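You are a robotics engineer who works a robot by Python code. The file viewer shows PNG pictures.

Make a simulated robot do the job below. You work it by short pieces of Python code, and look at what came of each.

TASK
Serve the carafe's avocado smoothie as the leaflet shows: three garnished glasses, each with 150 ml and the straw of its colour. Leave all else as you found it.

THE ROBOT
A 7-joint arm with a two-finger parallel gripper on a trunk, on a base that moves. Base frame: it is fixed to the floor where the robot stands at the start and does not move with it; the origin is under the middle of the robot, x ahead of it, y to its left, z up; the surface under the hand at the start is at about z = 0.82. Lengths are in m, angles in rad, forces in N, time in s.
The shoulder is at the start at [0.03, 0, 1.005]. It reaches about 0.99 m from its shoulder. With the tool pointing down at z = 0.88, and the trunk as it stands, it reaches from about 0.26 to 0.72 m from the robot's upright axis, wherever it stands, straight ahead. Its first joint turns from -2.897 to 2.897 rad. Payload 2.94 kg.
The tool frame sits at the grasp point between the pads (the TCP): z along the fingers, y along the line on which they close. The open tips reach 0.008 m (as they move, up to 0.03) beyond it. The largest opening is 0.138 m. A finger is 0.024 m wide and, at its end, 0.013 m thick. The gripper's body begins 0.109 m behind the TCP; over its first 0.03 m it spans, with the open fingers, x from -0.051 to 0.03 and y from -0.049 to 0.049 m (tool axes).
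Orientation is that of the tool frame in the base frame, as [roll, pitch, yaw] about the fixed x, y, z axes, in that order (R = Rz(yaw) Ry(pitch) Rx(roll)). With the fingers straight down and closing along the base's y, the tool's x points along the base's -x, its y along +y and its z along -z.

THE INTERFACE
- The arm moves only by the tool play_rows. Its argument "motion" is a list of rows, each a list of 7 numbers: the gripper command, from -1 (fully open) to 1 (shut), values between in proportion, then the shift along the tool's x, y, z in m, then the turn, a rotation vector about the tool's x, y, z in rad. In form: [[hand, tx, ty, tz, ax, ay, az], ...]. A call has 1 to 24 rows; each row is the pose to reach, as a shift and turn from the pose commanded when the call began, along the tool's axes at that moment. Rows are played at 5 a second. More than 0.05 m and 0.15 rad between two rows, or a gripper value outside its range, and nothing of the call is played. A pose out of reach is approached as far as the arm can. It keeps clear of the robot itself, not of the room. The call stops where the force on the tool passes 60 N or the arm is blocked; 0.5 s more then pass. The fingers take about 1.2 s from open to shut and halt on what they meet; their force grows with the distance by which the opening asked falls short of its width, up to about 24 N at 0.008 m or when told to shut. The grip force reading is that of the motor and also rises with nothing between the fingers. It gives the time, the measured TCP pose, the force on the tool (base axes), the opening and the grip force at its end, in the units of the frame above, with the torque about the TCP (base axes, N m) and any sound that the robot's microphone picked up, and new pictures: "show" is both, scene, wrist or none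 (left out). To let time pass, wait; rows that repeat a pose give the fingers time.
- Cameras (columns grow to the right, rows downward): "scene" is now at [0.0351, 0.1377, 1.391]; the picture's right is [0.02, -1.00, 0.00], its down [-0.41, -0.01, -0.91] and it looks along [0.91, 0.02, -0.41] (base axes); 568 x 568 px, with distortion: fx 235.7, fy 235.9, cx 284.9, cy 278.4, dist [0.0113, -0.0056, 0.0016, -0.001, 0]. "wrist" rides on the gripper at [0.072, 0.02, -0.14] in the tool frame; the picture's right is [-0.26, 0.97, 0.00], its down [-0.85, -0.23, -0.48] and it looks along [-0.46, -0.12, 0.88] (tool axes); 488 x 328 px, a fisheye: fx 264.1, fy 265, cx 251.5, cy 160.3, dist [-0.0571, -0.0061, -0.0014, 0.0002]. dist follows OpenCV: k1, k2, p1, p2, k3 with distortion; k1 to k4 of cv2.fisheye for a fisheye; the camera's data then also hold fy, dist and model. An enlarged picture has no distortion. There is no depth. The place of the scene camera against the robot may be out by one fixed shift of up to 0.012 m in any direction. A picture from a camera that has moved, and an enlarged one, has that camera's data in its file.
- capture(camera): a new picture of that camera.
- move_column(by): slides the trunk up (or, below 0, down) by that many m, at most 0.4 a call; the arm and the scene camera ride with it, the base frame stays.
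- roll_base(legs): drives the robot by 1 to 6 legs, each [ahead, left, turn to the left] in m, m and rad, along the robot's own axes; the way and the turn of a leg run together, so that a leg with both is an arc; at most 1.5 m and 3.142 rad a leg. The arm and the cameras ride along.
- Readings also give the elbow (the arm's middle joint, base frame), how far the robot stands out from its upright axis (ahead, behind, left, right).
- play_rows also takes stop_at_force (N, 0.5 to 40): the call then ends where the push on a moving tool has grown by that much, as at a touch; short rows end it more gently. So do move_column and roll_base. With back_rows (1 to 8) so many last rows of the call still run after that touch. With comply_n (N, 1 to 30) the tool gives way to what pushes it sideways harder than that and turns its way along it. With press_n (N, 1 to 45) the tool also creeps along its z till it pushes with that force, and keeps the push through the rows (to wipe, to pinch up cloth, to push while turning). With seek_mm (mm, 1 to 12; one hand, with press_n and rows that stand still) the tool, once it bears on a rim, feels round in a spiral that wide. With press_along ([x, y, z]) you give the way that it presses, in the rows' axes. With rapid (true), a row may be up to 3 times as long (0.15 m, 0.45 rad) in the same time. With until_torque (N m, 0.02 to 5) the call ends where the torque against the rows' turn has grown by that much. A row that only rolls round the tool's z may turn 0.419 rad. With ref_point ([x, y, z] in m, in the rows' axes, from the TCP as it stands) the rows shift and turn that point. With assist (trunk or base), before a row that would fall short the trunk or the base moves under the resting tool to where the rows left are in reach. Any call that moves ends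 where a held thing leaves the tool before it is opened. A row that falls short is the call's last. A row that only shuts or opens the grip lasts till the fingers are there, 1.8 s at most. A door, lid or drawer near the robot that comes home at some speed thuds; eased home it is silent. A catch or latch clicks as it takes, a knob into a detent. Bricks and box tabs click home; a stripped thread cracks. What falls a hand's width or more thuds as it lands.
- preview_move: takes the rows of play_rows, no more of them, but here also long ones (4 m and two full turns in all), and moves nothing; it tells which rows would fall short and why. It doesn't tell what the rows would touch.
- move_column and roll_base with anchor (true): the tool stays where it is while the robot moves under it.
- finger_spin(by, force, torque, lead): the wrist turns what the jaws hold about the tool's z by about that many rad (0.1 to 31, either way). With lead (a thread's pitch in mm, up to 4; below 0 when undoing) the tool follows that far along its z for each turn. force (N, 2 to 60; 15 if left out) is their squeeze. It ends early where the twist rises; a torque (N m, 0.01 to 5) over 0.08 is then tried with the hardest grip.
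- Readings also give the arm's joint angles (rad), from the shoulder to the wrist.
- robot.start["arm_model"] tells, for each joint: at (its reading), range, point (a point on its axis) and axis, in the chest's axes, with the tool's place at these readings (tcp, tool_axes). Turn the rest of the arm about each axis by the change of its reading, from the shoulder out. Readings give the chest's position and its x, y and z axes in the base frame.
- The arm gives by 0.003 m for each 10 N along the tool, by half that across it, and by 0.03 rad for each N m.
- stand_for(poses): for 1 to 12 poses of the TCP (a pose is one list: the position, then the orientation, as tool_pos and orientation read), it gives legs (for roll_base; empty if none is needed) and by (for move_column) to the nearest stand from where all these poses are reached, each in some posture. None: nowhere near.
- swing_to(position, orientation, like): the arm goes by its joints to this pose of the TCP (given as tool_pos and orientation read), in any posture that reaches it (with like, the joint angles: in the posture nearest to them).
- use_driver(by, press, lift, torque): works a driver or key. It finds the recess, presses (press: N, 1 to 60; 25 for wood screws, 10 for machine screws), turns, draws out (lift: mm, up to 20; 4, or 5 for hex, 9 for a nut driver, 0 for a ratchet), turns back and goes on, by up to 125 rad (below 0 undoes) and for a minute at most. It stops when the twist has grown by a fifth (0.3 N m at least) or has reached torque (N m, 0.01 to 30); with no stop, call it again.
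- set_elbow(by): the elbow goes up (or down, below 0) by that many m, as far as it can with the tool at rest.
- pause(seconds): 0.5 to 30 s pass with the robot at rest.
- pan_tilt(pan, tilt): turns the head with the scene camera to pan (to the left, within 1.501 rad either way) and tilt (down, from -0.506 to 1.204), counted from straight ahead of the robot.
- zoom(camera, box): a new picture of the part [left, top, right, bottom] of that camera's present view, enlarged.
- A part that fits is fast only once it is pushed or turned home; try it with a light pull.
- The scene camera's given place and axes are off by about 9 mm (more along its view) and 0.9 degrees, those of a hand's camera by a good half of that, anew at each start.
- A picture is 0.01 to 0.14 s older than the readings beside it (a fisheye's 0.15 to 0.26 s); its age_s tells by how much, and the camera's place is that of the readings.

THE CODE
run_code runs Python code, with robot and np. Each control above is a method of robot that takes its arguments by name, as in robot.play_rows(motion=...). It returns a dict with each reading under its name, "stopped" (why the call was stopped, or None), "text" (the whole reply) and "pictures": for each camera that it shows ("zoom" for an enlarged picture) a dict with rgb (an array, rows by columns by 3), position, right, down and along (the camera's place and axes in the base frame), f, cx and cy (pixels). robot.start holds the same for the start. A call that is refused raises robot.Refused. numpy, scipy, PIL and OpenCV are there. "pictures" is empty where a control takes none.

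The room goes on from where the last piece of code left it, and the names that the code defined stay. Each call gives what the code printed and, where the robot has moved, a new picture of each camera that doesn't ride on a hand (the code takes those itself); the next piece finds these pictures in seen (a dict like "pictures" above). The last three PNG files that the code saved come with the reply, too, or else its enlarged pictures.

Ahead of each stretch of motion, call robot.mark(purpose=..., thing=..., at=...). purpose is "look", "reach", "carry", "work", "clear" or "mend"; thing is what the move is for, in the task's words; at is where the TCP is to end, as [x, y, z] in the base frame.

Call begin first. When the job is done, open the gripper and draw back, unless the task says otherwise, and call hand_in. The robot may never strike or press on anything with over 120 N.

Request:
begin()

```text
The code runs in /workdir/runs/start0.
clock: 0.0
tool_pos: [0.4321, 0.0028, 1.0766]
orientation: [3.141, 0.0, 3.141]
contact_force: [-0.1, 1.1, -0.2]
wrist_torque: [-0.01, -0.01, 0.01]
width: 0.1379
gripper_force: 0.1
joint angles: [-0.105, 0.047, -0.101, 1.662, 0.005, 1.433, 0.002]
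elbow: [0.0814, 0.0023, 1.363]
trunk travel left (down, up): [-0.225, 0.229]
robot x, y, heading: [0.0009, 0.0033, -0.002]
stands out: [0.483, 0.283, 0.283, 0.283]
chest position: [-0.0001, -0.0002, 1.0043]
chest axes: [[1.0, 0.0, 0.0], [0.0, 1.0, 0.0], [0.0, 0.0, 1.0]]
head pan, tilt: [0.023, 0.417]
at 0 s; pictures: scene
```

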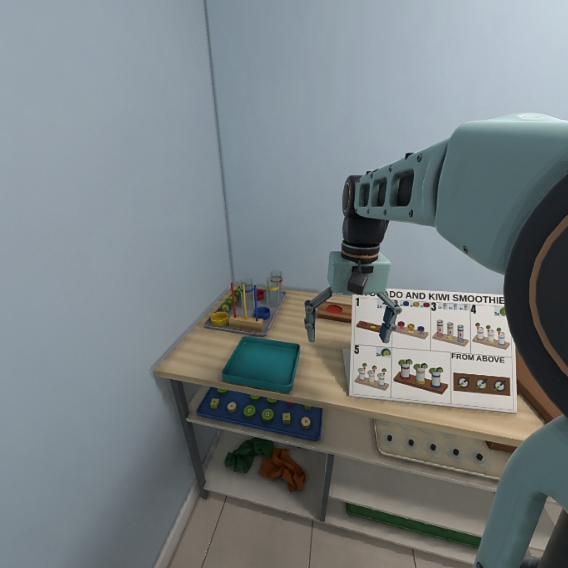

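```python
from PIL import Image
import cv2
print(robot.start.keys())
print(robot.start['arm_model'])
def sv(p,name):
    Image.fromarray(np.asarray(p['rgb']).astype(np.uint8)).save(name)
z=robot.zoom(camera='scene',box=[340,270,530,420]); print(z['text']); sv(z['pictures']['zoom'],'a.png')
z=robot.zoom(camera='scene',box=[190,255,310,350]); sv(z['pictures']['zoom'],'b.png')
z=robot.capture(camera='wrist'); print(z['text']); sv(z['pictures']['wrist'],'c.png')
```

```text
dict_keys(['stopped', 'text', 'clock', 'tool_pos', 'orientation', 'contact_force', 'wrist_torque', 'width', 'gripper_force', 'joint angles', 'elbow', 'trunk travel left (down, up)', 'robot x, y, heading', 'stands out', 'chest position', 'chest axes', 'head pan, tilt', 'pictures', 'arm_model'])
{'at': [-0.10437, 0.0473, -0.10175, 1.6619, 0.00489, 1.43239, 0.00209], 'range': [[-2.86234, 2.86234], [-1.46608, 2.05949], [-2.56563, 2.56563], [0.03491, 2.56563], [-2.86234, 2.86234], [-2.00713, 2.00713], [-3.00197, 3.00197]], 'point': [[0.03, 0.0, -0.14], [0.03, 0.0, 0.0], [0.0351, 0.0005, 0.1079], [0.0811, 0.0019, 0.358], [0.1968, 0.0023, 0.3764], [0.4325, 0.0028, 0.3436], [0.4325, 0.0028, 0.2736]], 'axis': [[0.0, 0.0, -1.0], [-0.1042, 0.9946, 0.0], [0.0471, 0.0049, 0.9989], [-0.0028, 1.0, -0.0048], [0.9905, 0.0021, -0.1378], [-0.0021, 1.0, 0.0001], [0.0001, 0.0001, -1.0]], 'slides': [False, False, False, False, False, False, False], 'tcp': [0.4325, 0.0028, 0.0716], 'tool_axes': [[-1.0, 0.0, -0.0001], [0.0, 1.0, 0.0001], [0.0001, 0.0001, -1.0]]}
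3.00 times; it has an f, cx and cy of its own
taken
at 0 s; pictures: a.png, b.png, c.png
```

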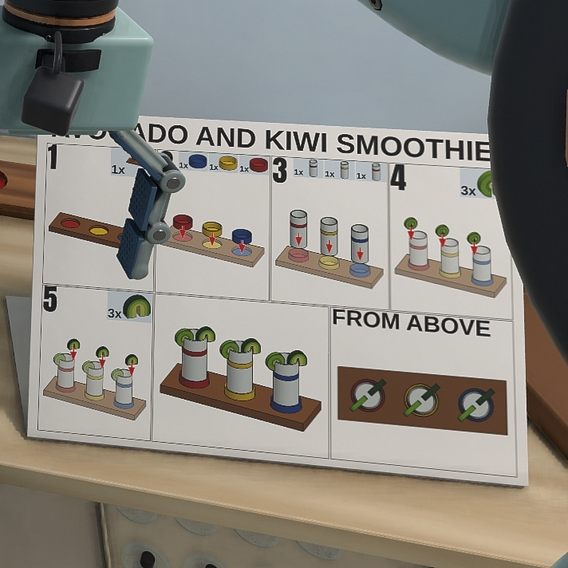

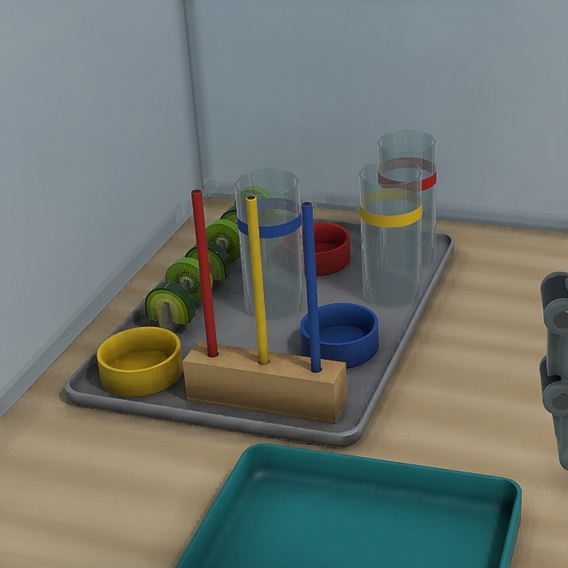

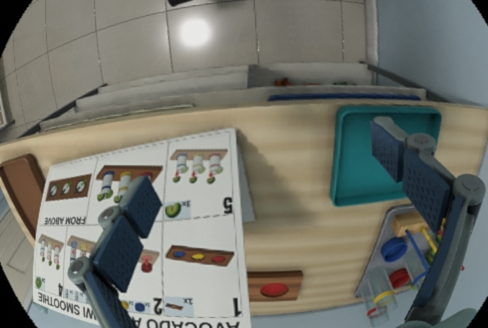

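```python
def zm(box,name,cam='scene'):
    z=robot.zoom(camera=cam,box=box); p=z['pictures']['zoom']; sv(p,name); return p
def up(p,name,k=2):
    im=Image.fromarray(np.asarray(p['rgb']).astype(np.uint8)); im.resize((int(im.width*k),int(im.height*k)),Image.LANCZOS).save(name)
p=zm([348,290,438,380],'a.png'); up(p,'a.png',1.7)
p=zm([425,290,515,380],'b.png'); up(p,'b.png',1.7)
p=zm([345,330,455,410],'c.png'); up(p,'c.png',1.7)
print({k:v for k,v in p.items() if k!='rgb'})
print({k:v for k,v in robot.start['pictures']['scene'].items() if k!='rgb'})
```

```text
{'position': array([0.0351, 0.1377, 1.391 ]), 'right': array([ 0.0235, -0.9997,  0.    ]), 'down': array([-0.4054, -0.0095, -0.9141]), 'along': array([ 0.9138,  0.0215, -0.4055]), 'f': 1221.0, 'cx': -310.6, 'cy': -187.0, 'age_s': 0.125}
{'position': array([0.0351, 0.1377, 1.391 ]), 'right': array([ 0.0235, -0.9997,  0.    ]), 'down': array([-0.4054, -0.0095, -0.9141]), 'along': array([ 0.9138,  0.0215, -0.4055]), 'f': 235.7, 'cx': 284.9, 'cy': 278.4, 'fy': 235.9, 'dist': array([ 0.0113, -0.0056,  0.0016, -0.001 ,  0.    ]), 'model': 'radial', 'age_s': 0.125}
at 0 s; pictures: a.png, b.png, c.png
```

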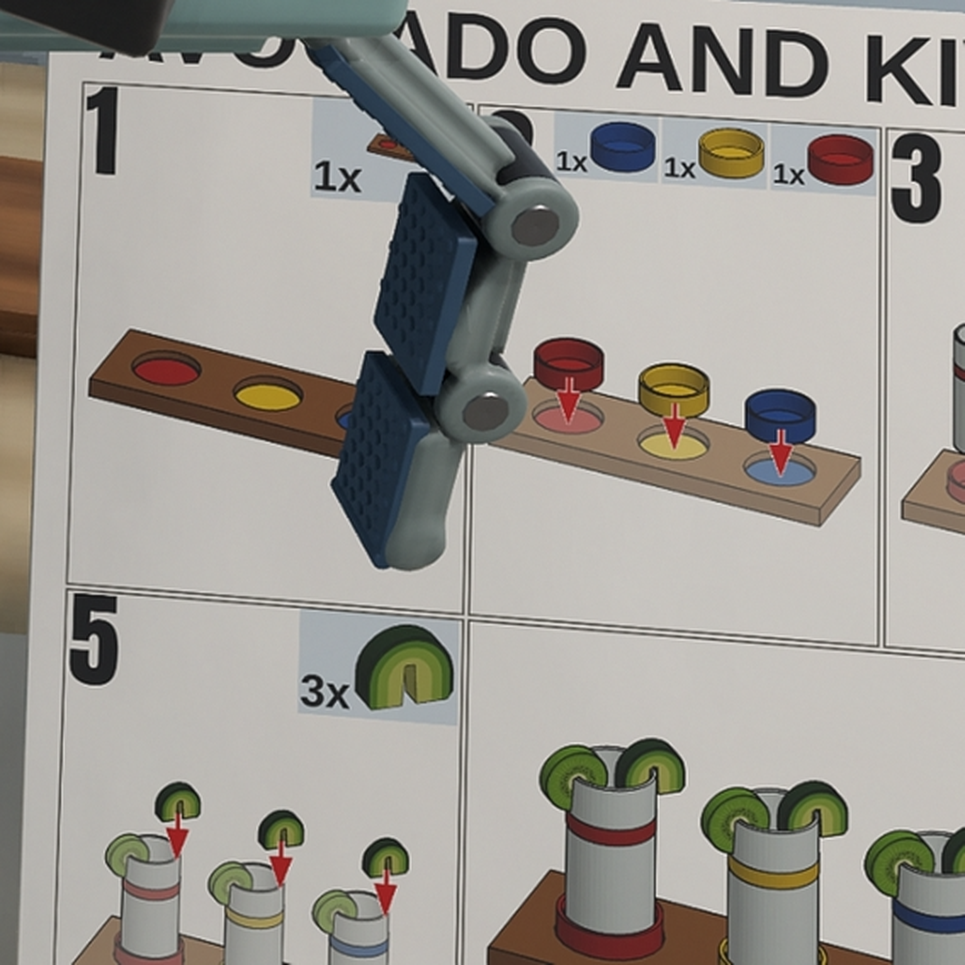

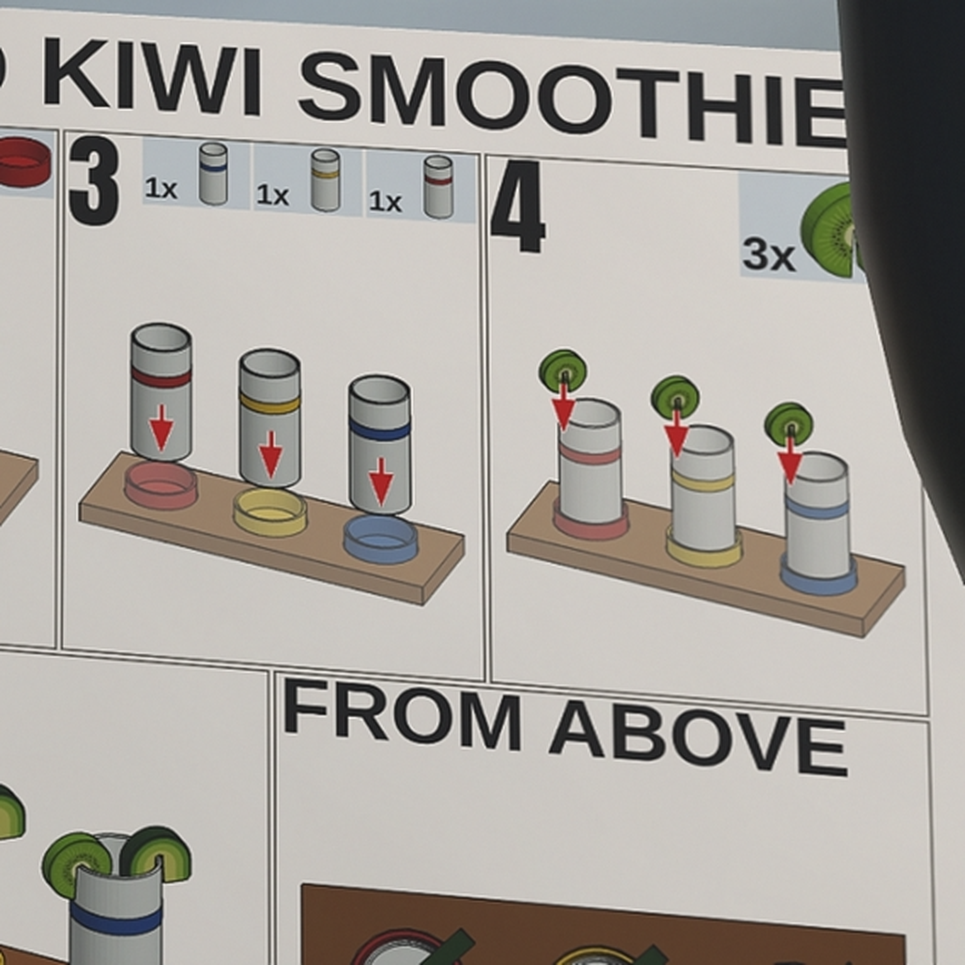

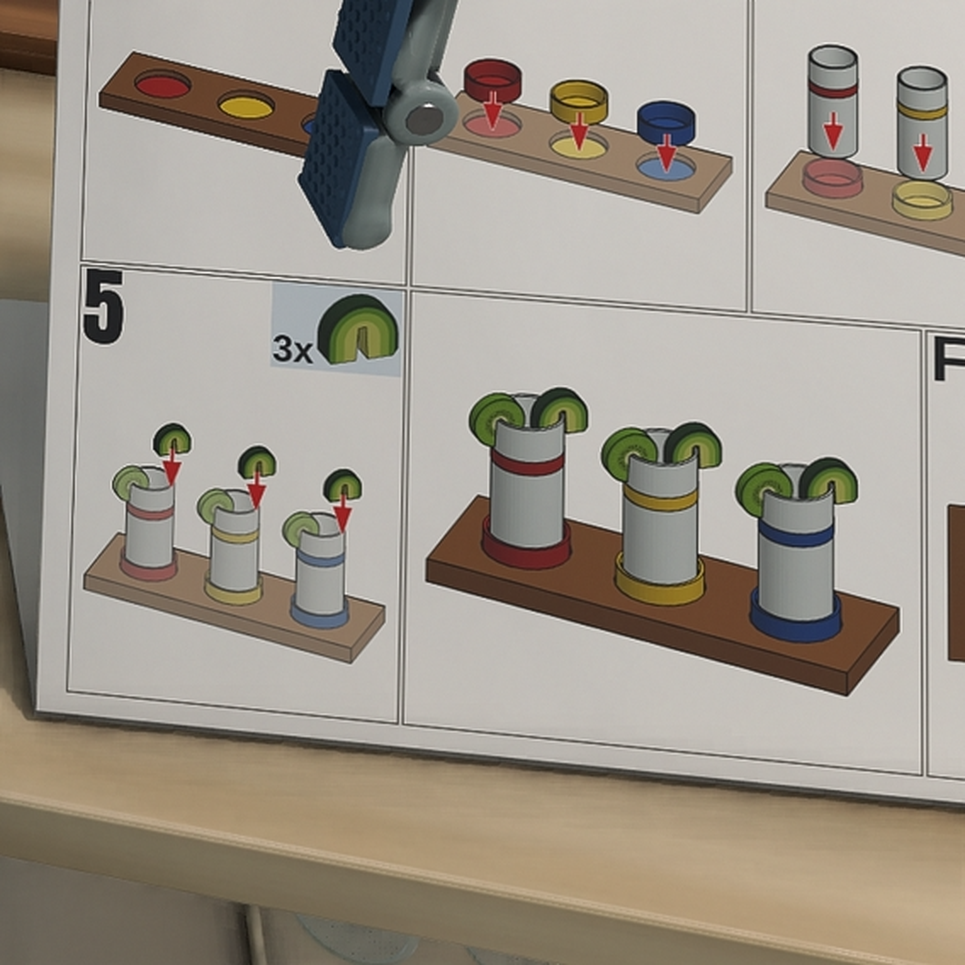

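```python
p=zm([445,345,520,415],'a.png'); up(p,'a.png',1.7)
p=zm([180,360,340,500],'b.png'); up(p,'b.png',1.7)
p=zm([360,330,568,568],'c.png'); up(p,'c.png',1.7)
```

```text
at 0 s; pictures: a.png, b.png, c.png
```

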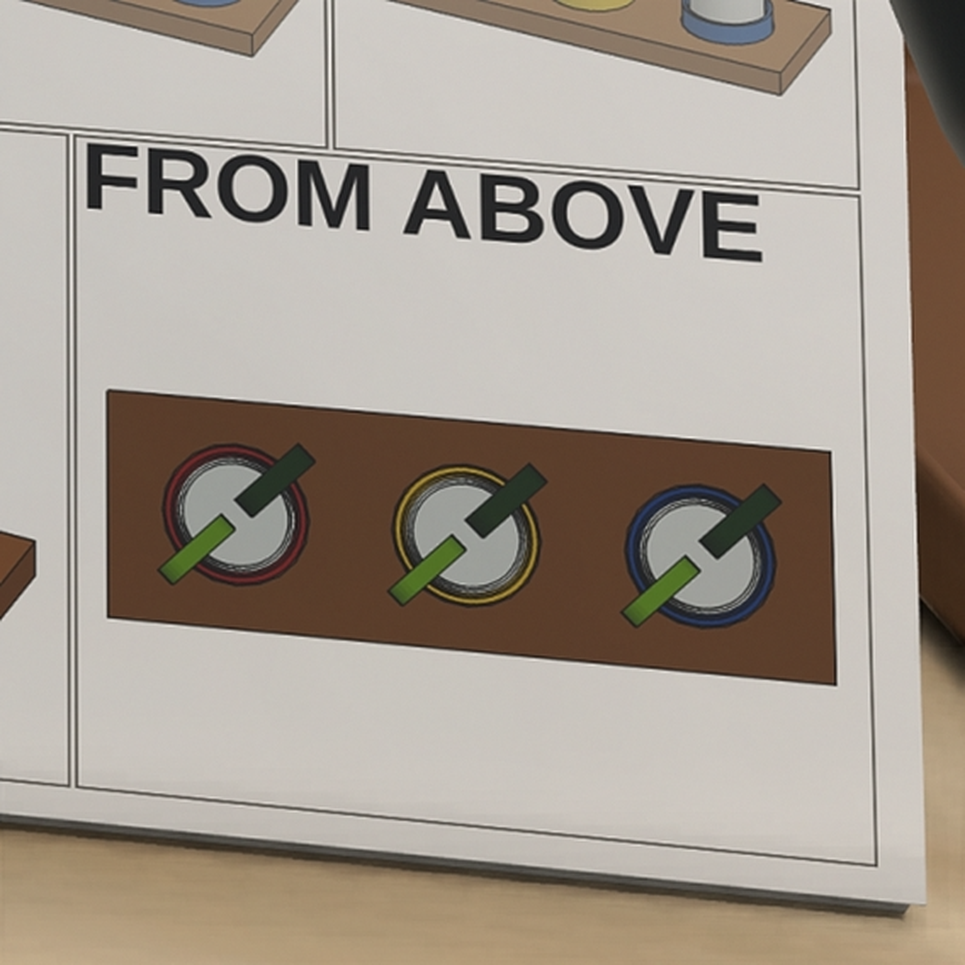

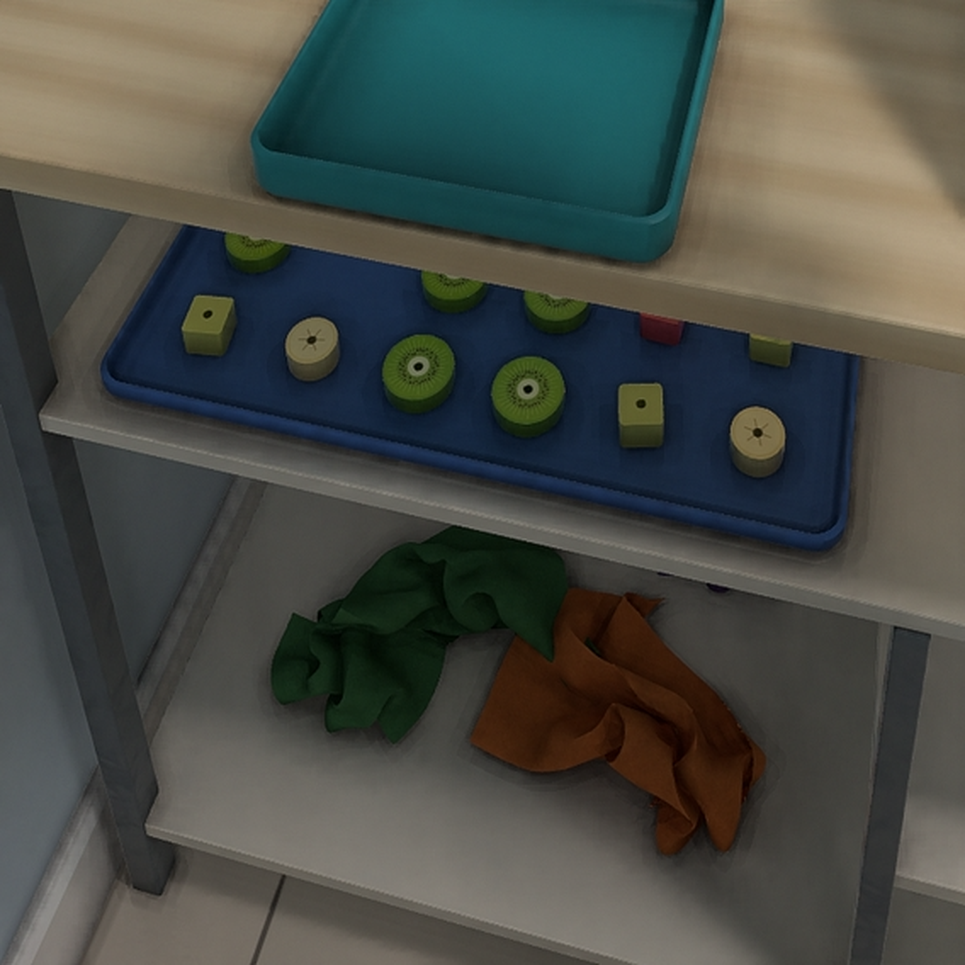

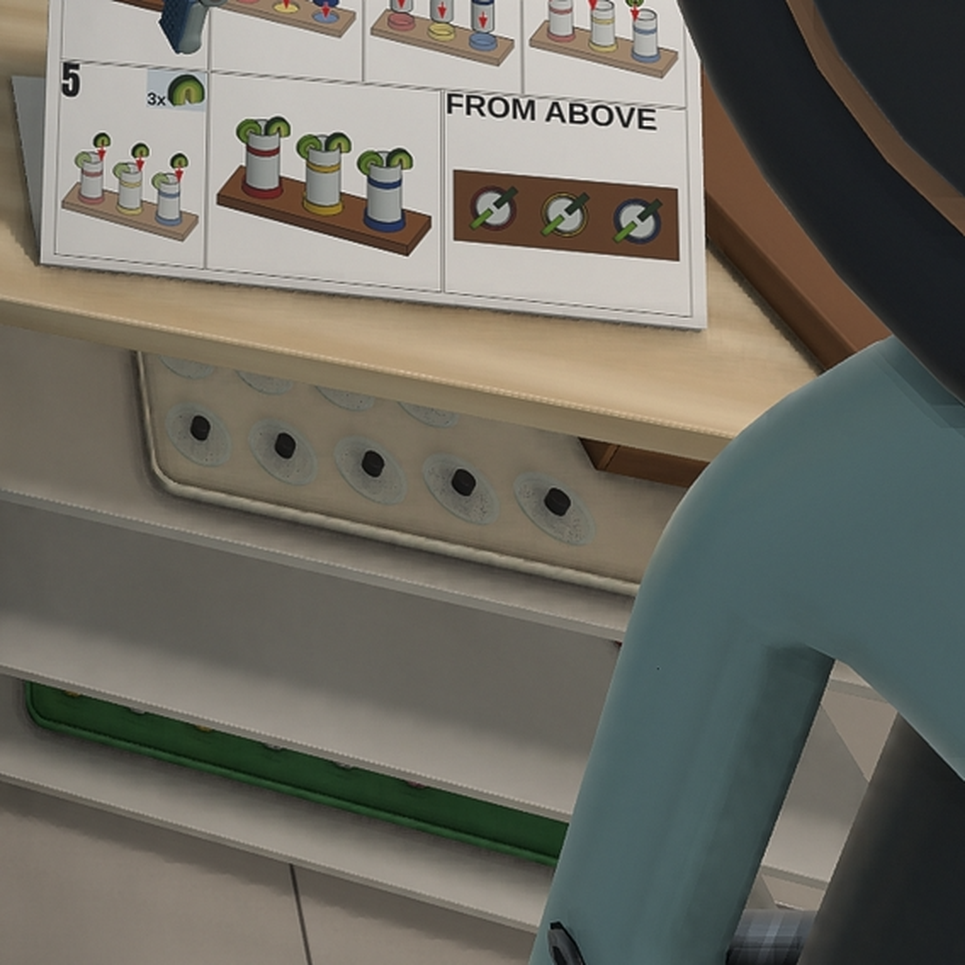

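```python
z=robot.capture(camera='wrist'); w=z['pictures']['wrist']; up(w,'a.png',2.5)
print({k:v for k,v in w.items() if k!='rgb'})
p=zm([330,190,470,328],'b.png','wrist'); up(p,'b.png',2)
p=zm([280,240,400,360],'c.png'); up(p,'c.png',1.7)
```

```text
{'position': array([0.3601, 0.0224, 1.2156]), 'right': array([0.2611, 0.9653, 0.0026]), 'down': array([ 0.8487, -0.2308,  0.4758]), 'along': array([ 0.4599, -0.122 , -0.8796]), 'f': 264.1, 'cx': 251.5, 'cy': 160.3, 'fy': 265.0, 'dist': array([-0.0571, -0.0061, -0.0014,  0.0002]), 'model': 'fisheye', 'age_s': 0.171}
at 0 s; pictures: a.png, b.png, c.png
```

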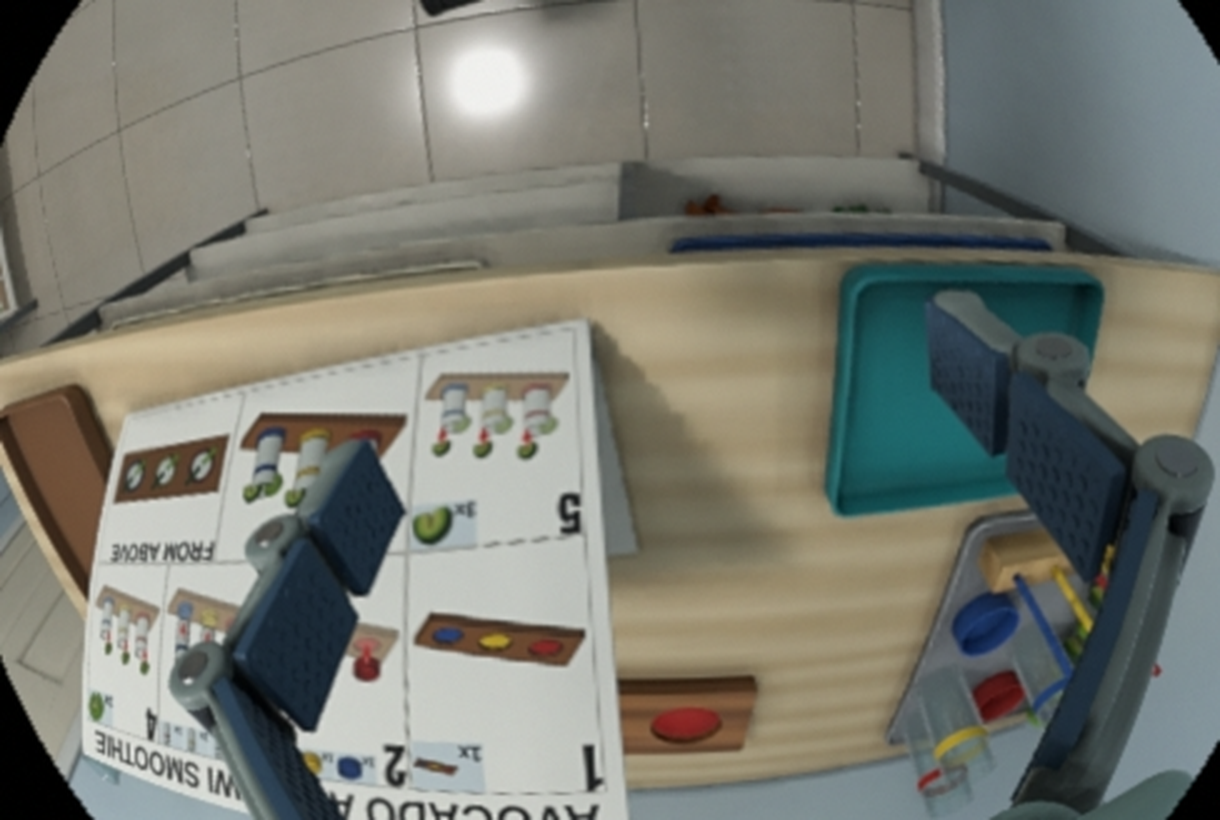

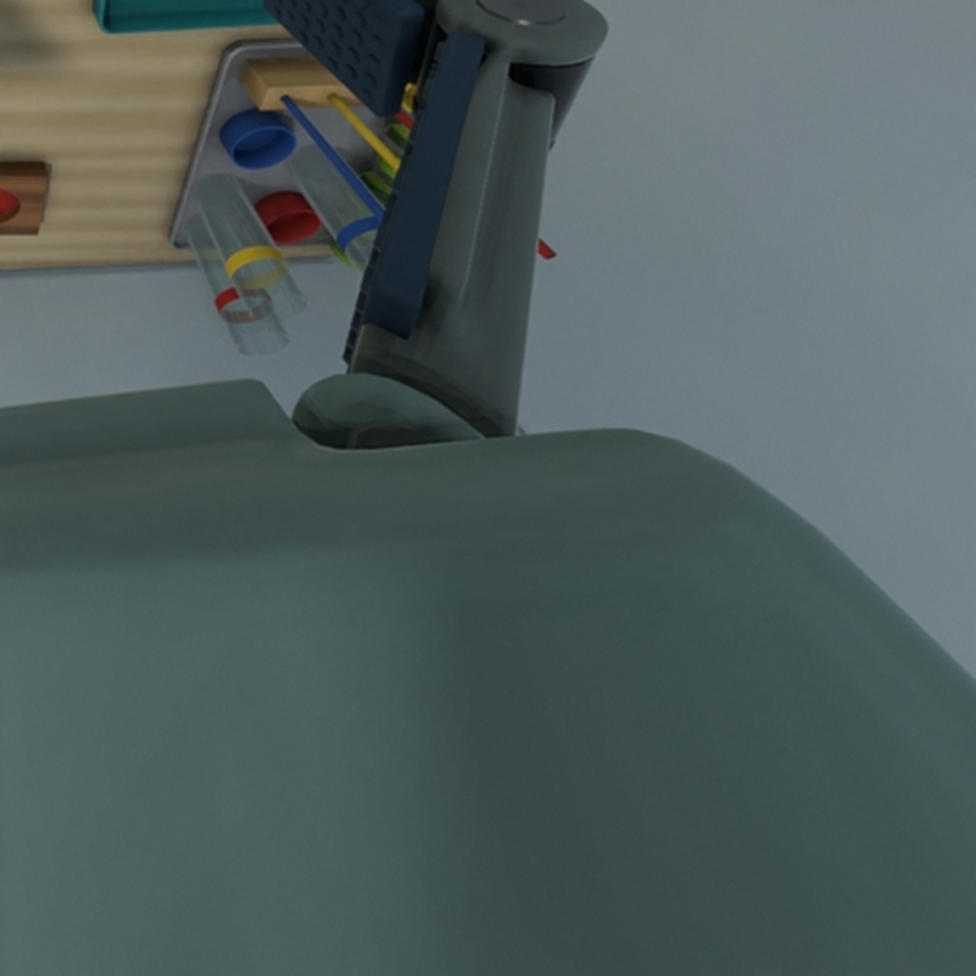

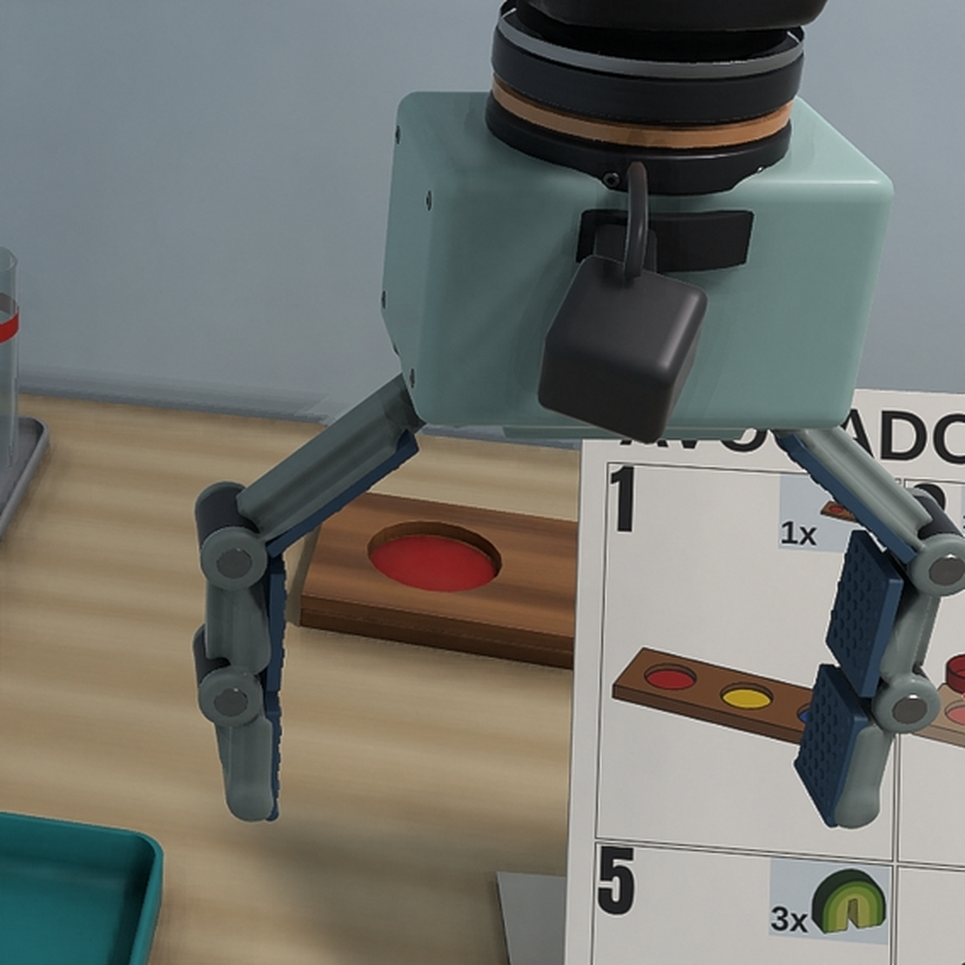

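```python
from scipy.spatial.transform import Rotation as Rot
def ray(p,u,v):
    f=p['f']; fy=p.get('fy',f); K=np.array([[f,0,p['cx']],[0,fy,p['cy']],[0,0,1.]])
    pt=np.array([[[u,v]]],float); m=p.get('model',None)
    if m=='fisheye':
        x,y=cv2.fisheye.undistortPoints(pt,K,np.array(p['dist'],float))[0,0]
    elif m=='radial':
        x,y=cv2.undistortPoints(pt,K,np.array(p['dist'],float))[0,0]
    else:
        x,y=(u-p['cx'])/f,(v-p['cy'])/fy
    d=x*np.array(p['right'])+y*np.array(p['down'])+np.array(p['along'])
    return np.array(p['position']),d/np.linalg.norm(d)
def onz(p,u,v,z):
    o,d=ray(p,u,v); return o+d*(z-o[2])/d[2]
def proj(p,X):
    X=np.atleast_2d(np.array(X,float))-np.array(p['position'])
    c=np.stack([X@np.array(p['right']),X@np.array(p['down']),X@np.array(p['along'])],1)
    f=p['f']; fy=p.get('fy',f); K=np.array([[f,0,p['cx']],[0,fy,p['cy']],[0,0,1.]]); m=p.get('model',None)
    if m=='fisheye':
        return cv2.fisheye.projectPoints(c[None].copy(),np.zeros(3),np.zeros(3),K,np.array(p['dist'],float))[0].reshape(-1,2)
    d=np.array(p['dist'],float) if m=='radial' else np.zeros(5)
    return cv2.projectPoints(c,np.zeros(3),np.zeros(3),K,d)[0].reshape(-1,2)
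def tri(*obs):
    A=np.zeros((3,3)); b=np.zeros(3); rs=[]
    for p,u,v in obs:
        o,d=ray(p,u,v); M=np.eye(3)-np.outer(d,d); A+=M; b+=M@o; rs.append((o,M))
    X=np.linalg.solve(A,b)
    return X,[round(float(np.linalg.norm(M@(X-o))),4) for o,M in rs]
np.set_printoptions(precision=4,suppress=True)
S0=robot.start['pictures']['scene']; W0=w
for n,(u,v) in dict(tfl=(154,370),tbl=(230,284),tf2=(530,441),tb2=(345,295),leafL=(349,396),leafR=(517,413),tealFL=(222,381),tealFR=(292,393),tealBR=(299,352),trayFL=(204,327),trayFR=(265,337),trayBR=(286,293),boardFL=(317,318),leafback=(342,349)).items():
    print(n,onz(S0,u,v,0.82))
print('leaf bottom L',tri((S0,349,396),(W0,588/2.5,321/2.5)))
print('leaf bottom R',tri((S0,517,413),(W0,125/2.5,415/2.5)))
print('leaf back',tri((S0,342,349),(W0,637/2.5,552/2.5)))
print('board',tri((S0,317.5,314),(W0,756/2.5,682/2.5)))
print('leaf 1',tri((S0,357.5,300.5),(W0,595/2.5,768/2.5)))
print('leaf 4',tri((S0,473,309),(W0,150/2.5,722/2.5)))
print('leaf 5',tri((S0,356.6,349.5),(W0,570/2.5,513/2.5)))
```

```text
tfl [0.5964 0.5667 0.82  ]
tbl [1.2367 0.477  0.82  ]
tf2 [ 0.4012 -0.4283  0.82  ]
tb2 [ 1.1187 -0.1468  0.82  ]
leafL [ 0.5132 -0.0314  0.82  ]
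leafR [ 0.473  -0.4593  0.82  ]
tealFL [0.5571 0.3393 0.82  ]
tealFR [0.5191 0.1287 0.82  ]
tealBR [0.6881 0.1036 0.82  ]
trayFL [0.8271 0.4858 0.82  ]
trayFR [0.768  0.2311 0.82  ]
trayBR [1.1335 0.1578 0.82  ]
boardFL [0.9027 0.019  0.82  ]
leafback [ 0.7073 -0.0502  0.82  ]
leaf bottom L (array([ 0.5008, -0.034 ,  0.8331]), [0.0066, 0.0066])
leaf bottom R (array([ 0.4476, -0.4258,  0.8588]), [0.0051, 0.0051])
leaf back (array([ 0.7   , -0.0549,  0.8236]), [0.0066, 0.0066])
board (array([0.9094, 0.0118, 0.8275]), [0.0086, 0.0086])
leaf 1 (array([ 0.515 , -0.0236,  1.1244]), [0.0051, 0.0051])
leaf 4 (array([ 0.569 , -0.3321,  1.0747]), [0.0006, 0.0006])
leaf 5 (array([ 0.558 , -0.0554,  0.9456]), [0.0064, 0.0064])
at 0 s; pictures: none, as the robot has not moved
```

```python
robot.mark(purpose='look',thing='carafe and board behind the leaflet',at=[0.432,0.003,1.297])
r=robot.move_column(by=0.22); print(r['text'])
r=robot.pan_tilt(pan=-0.1,tilt=0.7); print(r['text'])
S1=r['pictures']['scene']; up(S1,'a.png',2)
W1=robot.capture(camera='wrist')['pictures']['wrist']; up(W1,'b.png',2.5)
```

```text
clock: 3.2
tool_pos: [0.4311, 0.0028, 1.2963]
orientation: [3.141, 0.0, 3.141]
contact_force: [-0.1, 0.2, 0.5]
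wrist_torque: [-0.03, 0.0, 0.01]
width: 0.1379
gripper_force: 0.0
joint angles: [-0.101, 0.047, -0.098, 1.656, 0.005, 1.438, 0.003]
elbow: [0.0812, 0.0038, 1.5792]
trunk travel left (down, up): [-0.445, 0.009]
robot x, y, heading: [0.0009, 0.0033, -0.002]
stands out: [0.483, 0.283, 0.283, 0.283]
chest position: [-0.0001, -0.0001, 1.222]
chest axes: [[1.0, 0.0, 0.0], [0.0, 1.0, 0.0], [0.0, 0.0, 1.0]]
head pan, tilt: [0.023, 0.417]
clock: 4.3
tool_pos: [0.4311, 0.0028, 1.2968]
orientation: [3.141, 0.0, 3.141]
contact_force: [0.7, 0.6, 0.5]
wrist_torque: [-0.01, 0.0, 0.03]
width: 0.1379
gripper_force: 0.0
joint angles: [-0.101, 0.045, -0.098, 1.655, 0.005, 1.44, 0.003]
elbow: [0.0812, 0.0038, 1.5792]
trunk travel left (down, up): [-0.445, 0.009]
robot x, y, heading: [0.0009, 0.0033, -0.002]
stands out: [0.483, 0.283, 0.283, 0.283]
chest position: [-0.0001, -0.0001, 1.2221]
chest axes: [[1.0, 0.0, 0.0], [0.0, 1.0, 0.0], [0.0, 0.0, 1.0]]
head pan, tilt: [-0.098, 0.698]
at 4 s; pictures: scene, a.png, b.png
```

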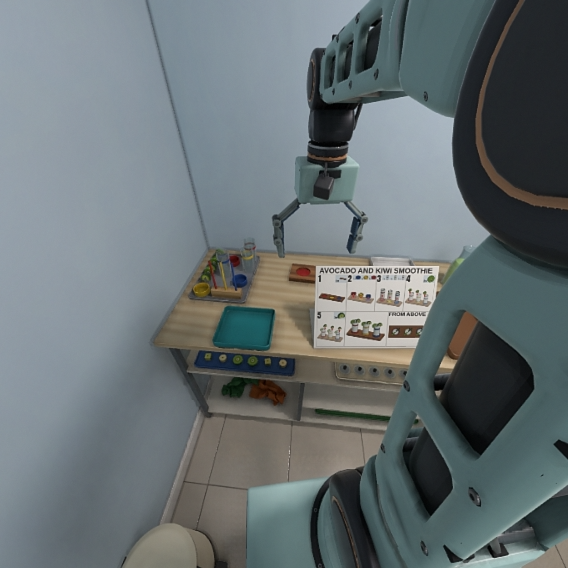

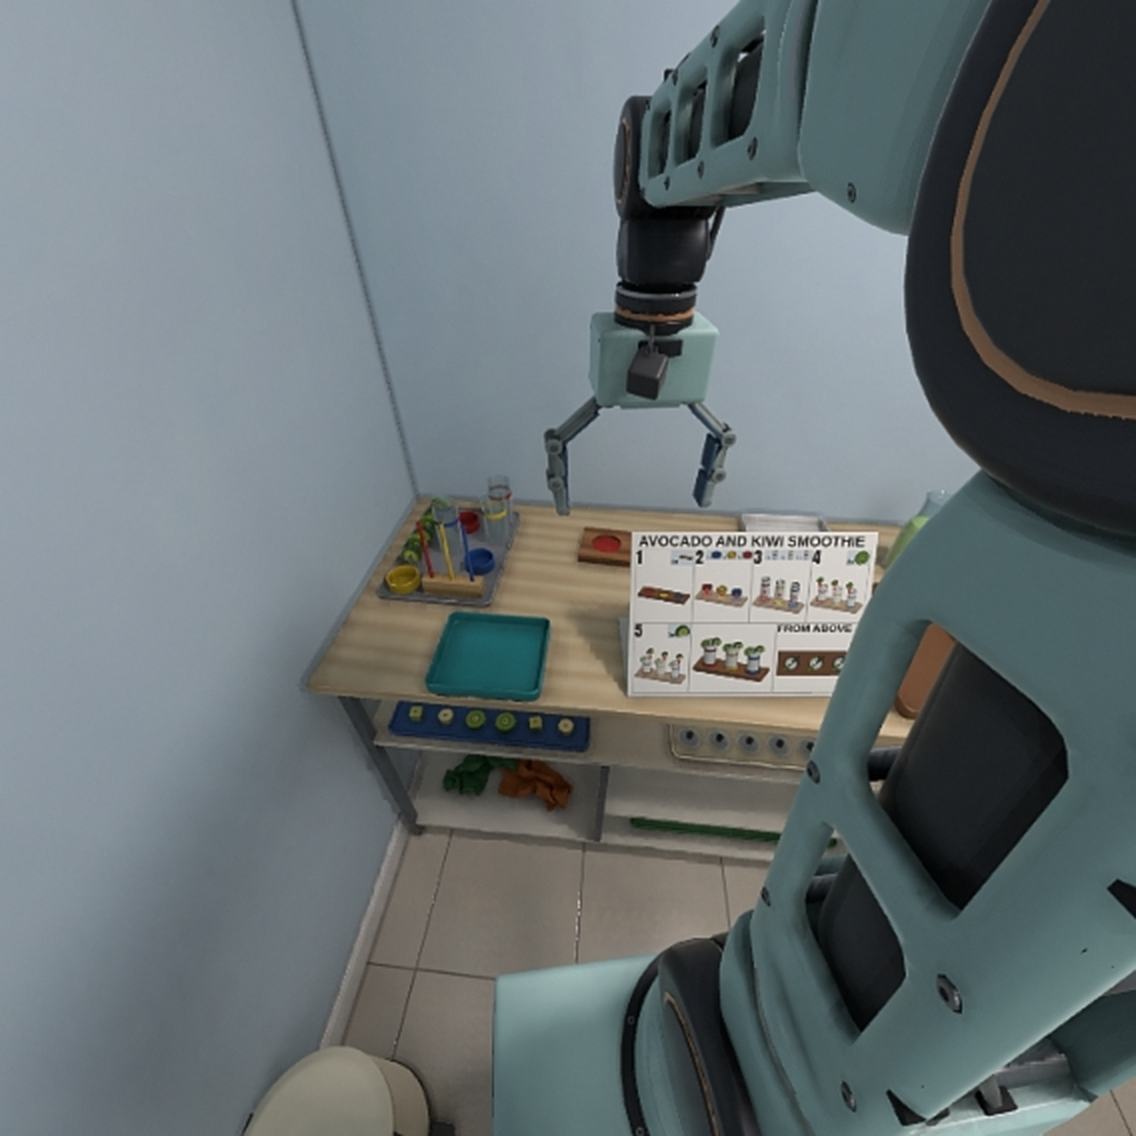

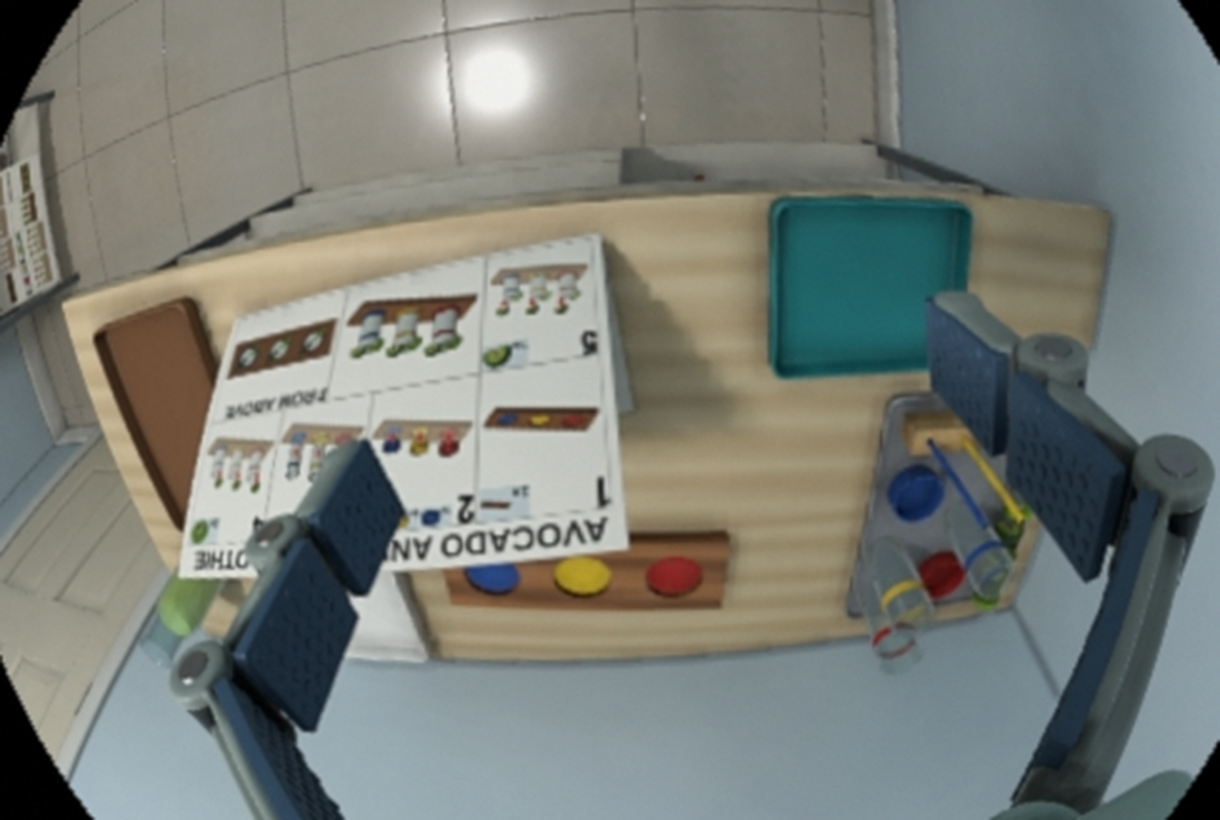

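```python
p=zm([420,225,490,295],'a.png'); up(p,'a.png',1.7)
p=zm([185,230,270,315],'b.png'); up(p,'b.png',1.7); Z1=p
p=zm([0,30,60,140],'c.png','wrist'); up(p,'c.png',2)
```

```text
at 4 s; pictures: a.png, b.png, c.png
```

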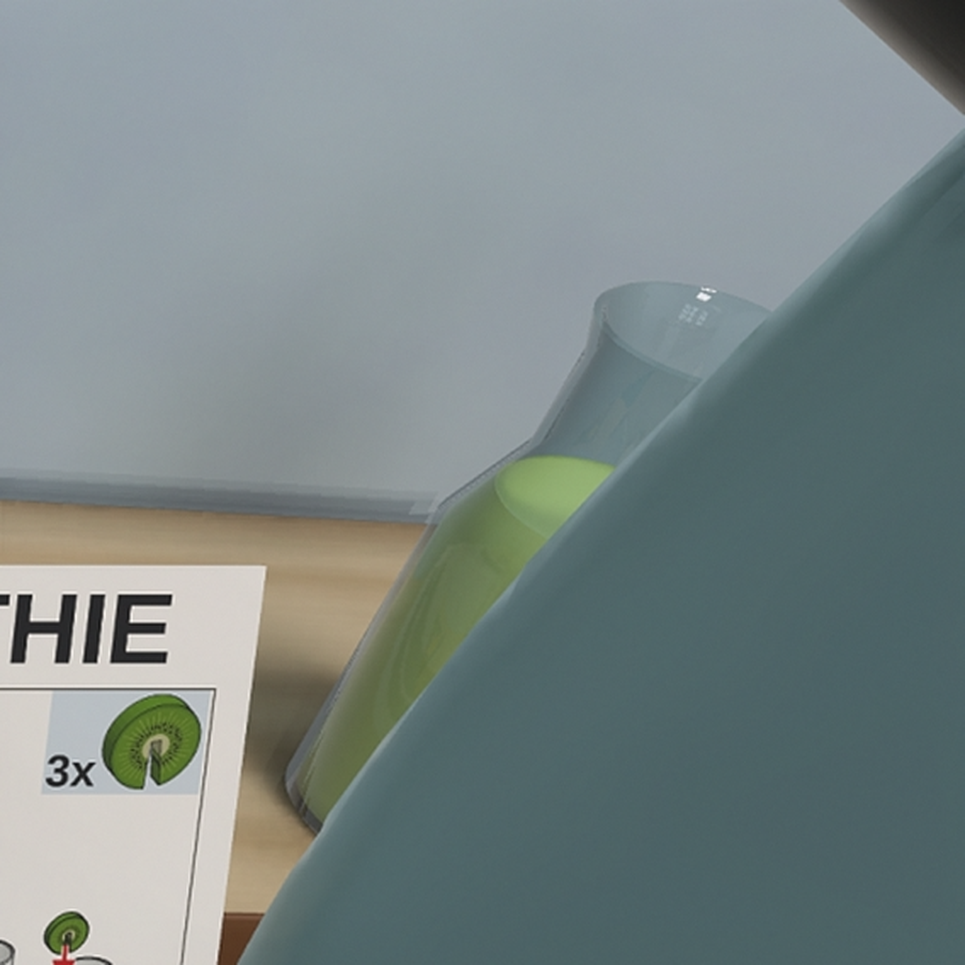

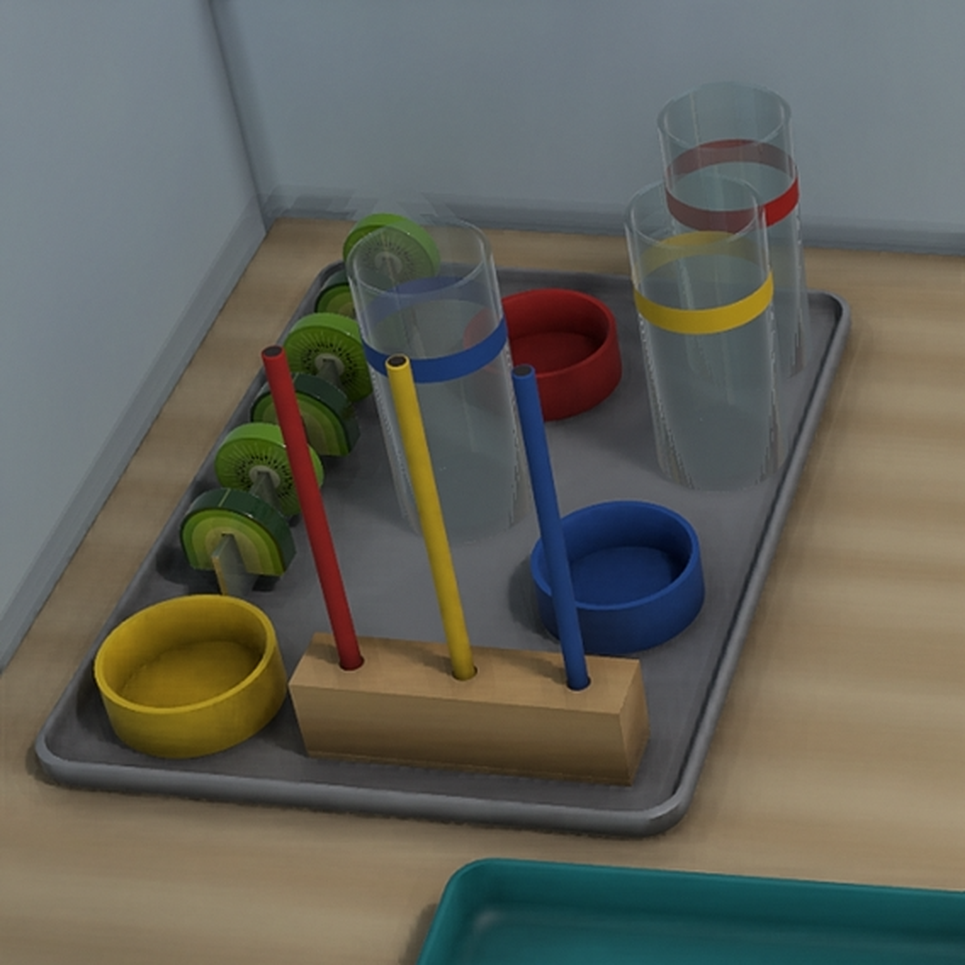

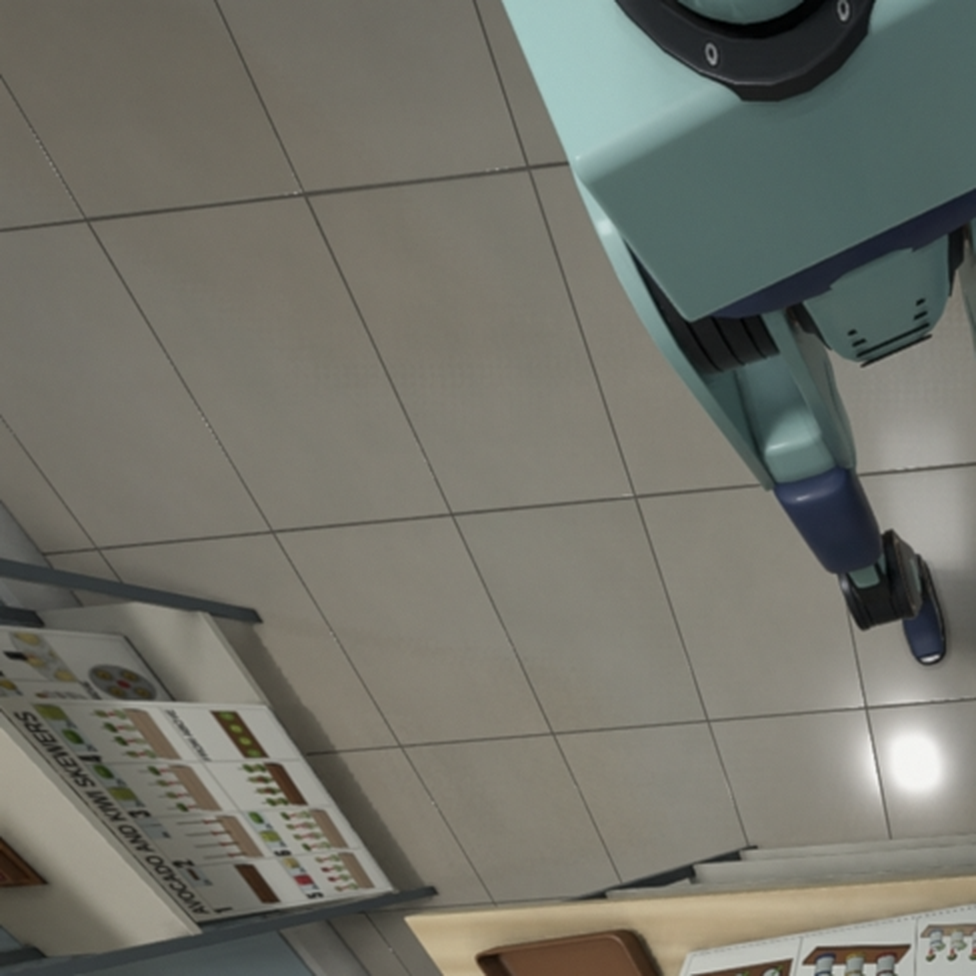

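```python
p=zm([30,190,130,290],'a.png','wrist'); up(p,'a.png',2); Wc=p
p=zm([130,170,310,290],'b.png','wrist'); up(p,'b.png',2); Wb=p
p=zm([325,145,435,280],'c.png','wrist'); up(p,'c.png',2); Wt=p
```

```text
at 4 s; pictures: a.png, b.png, c.png
```

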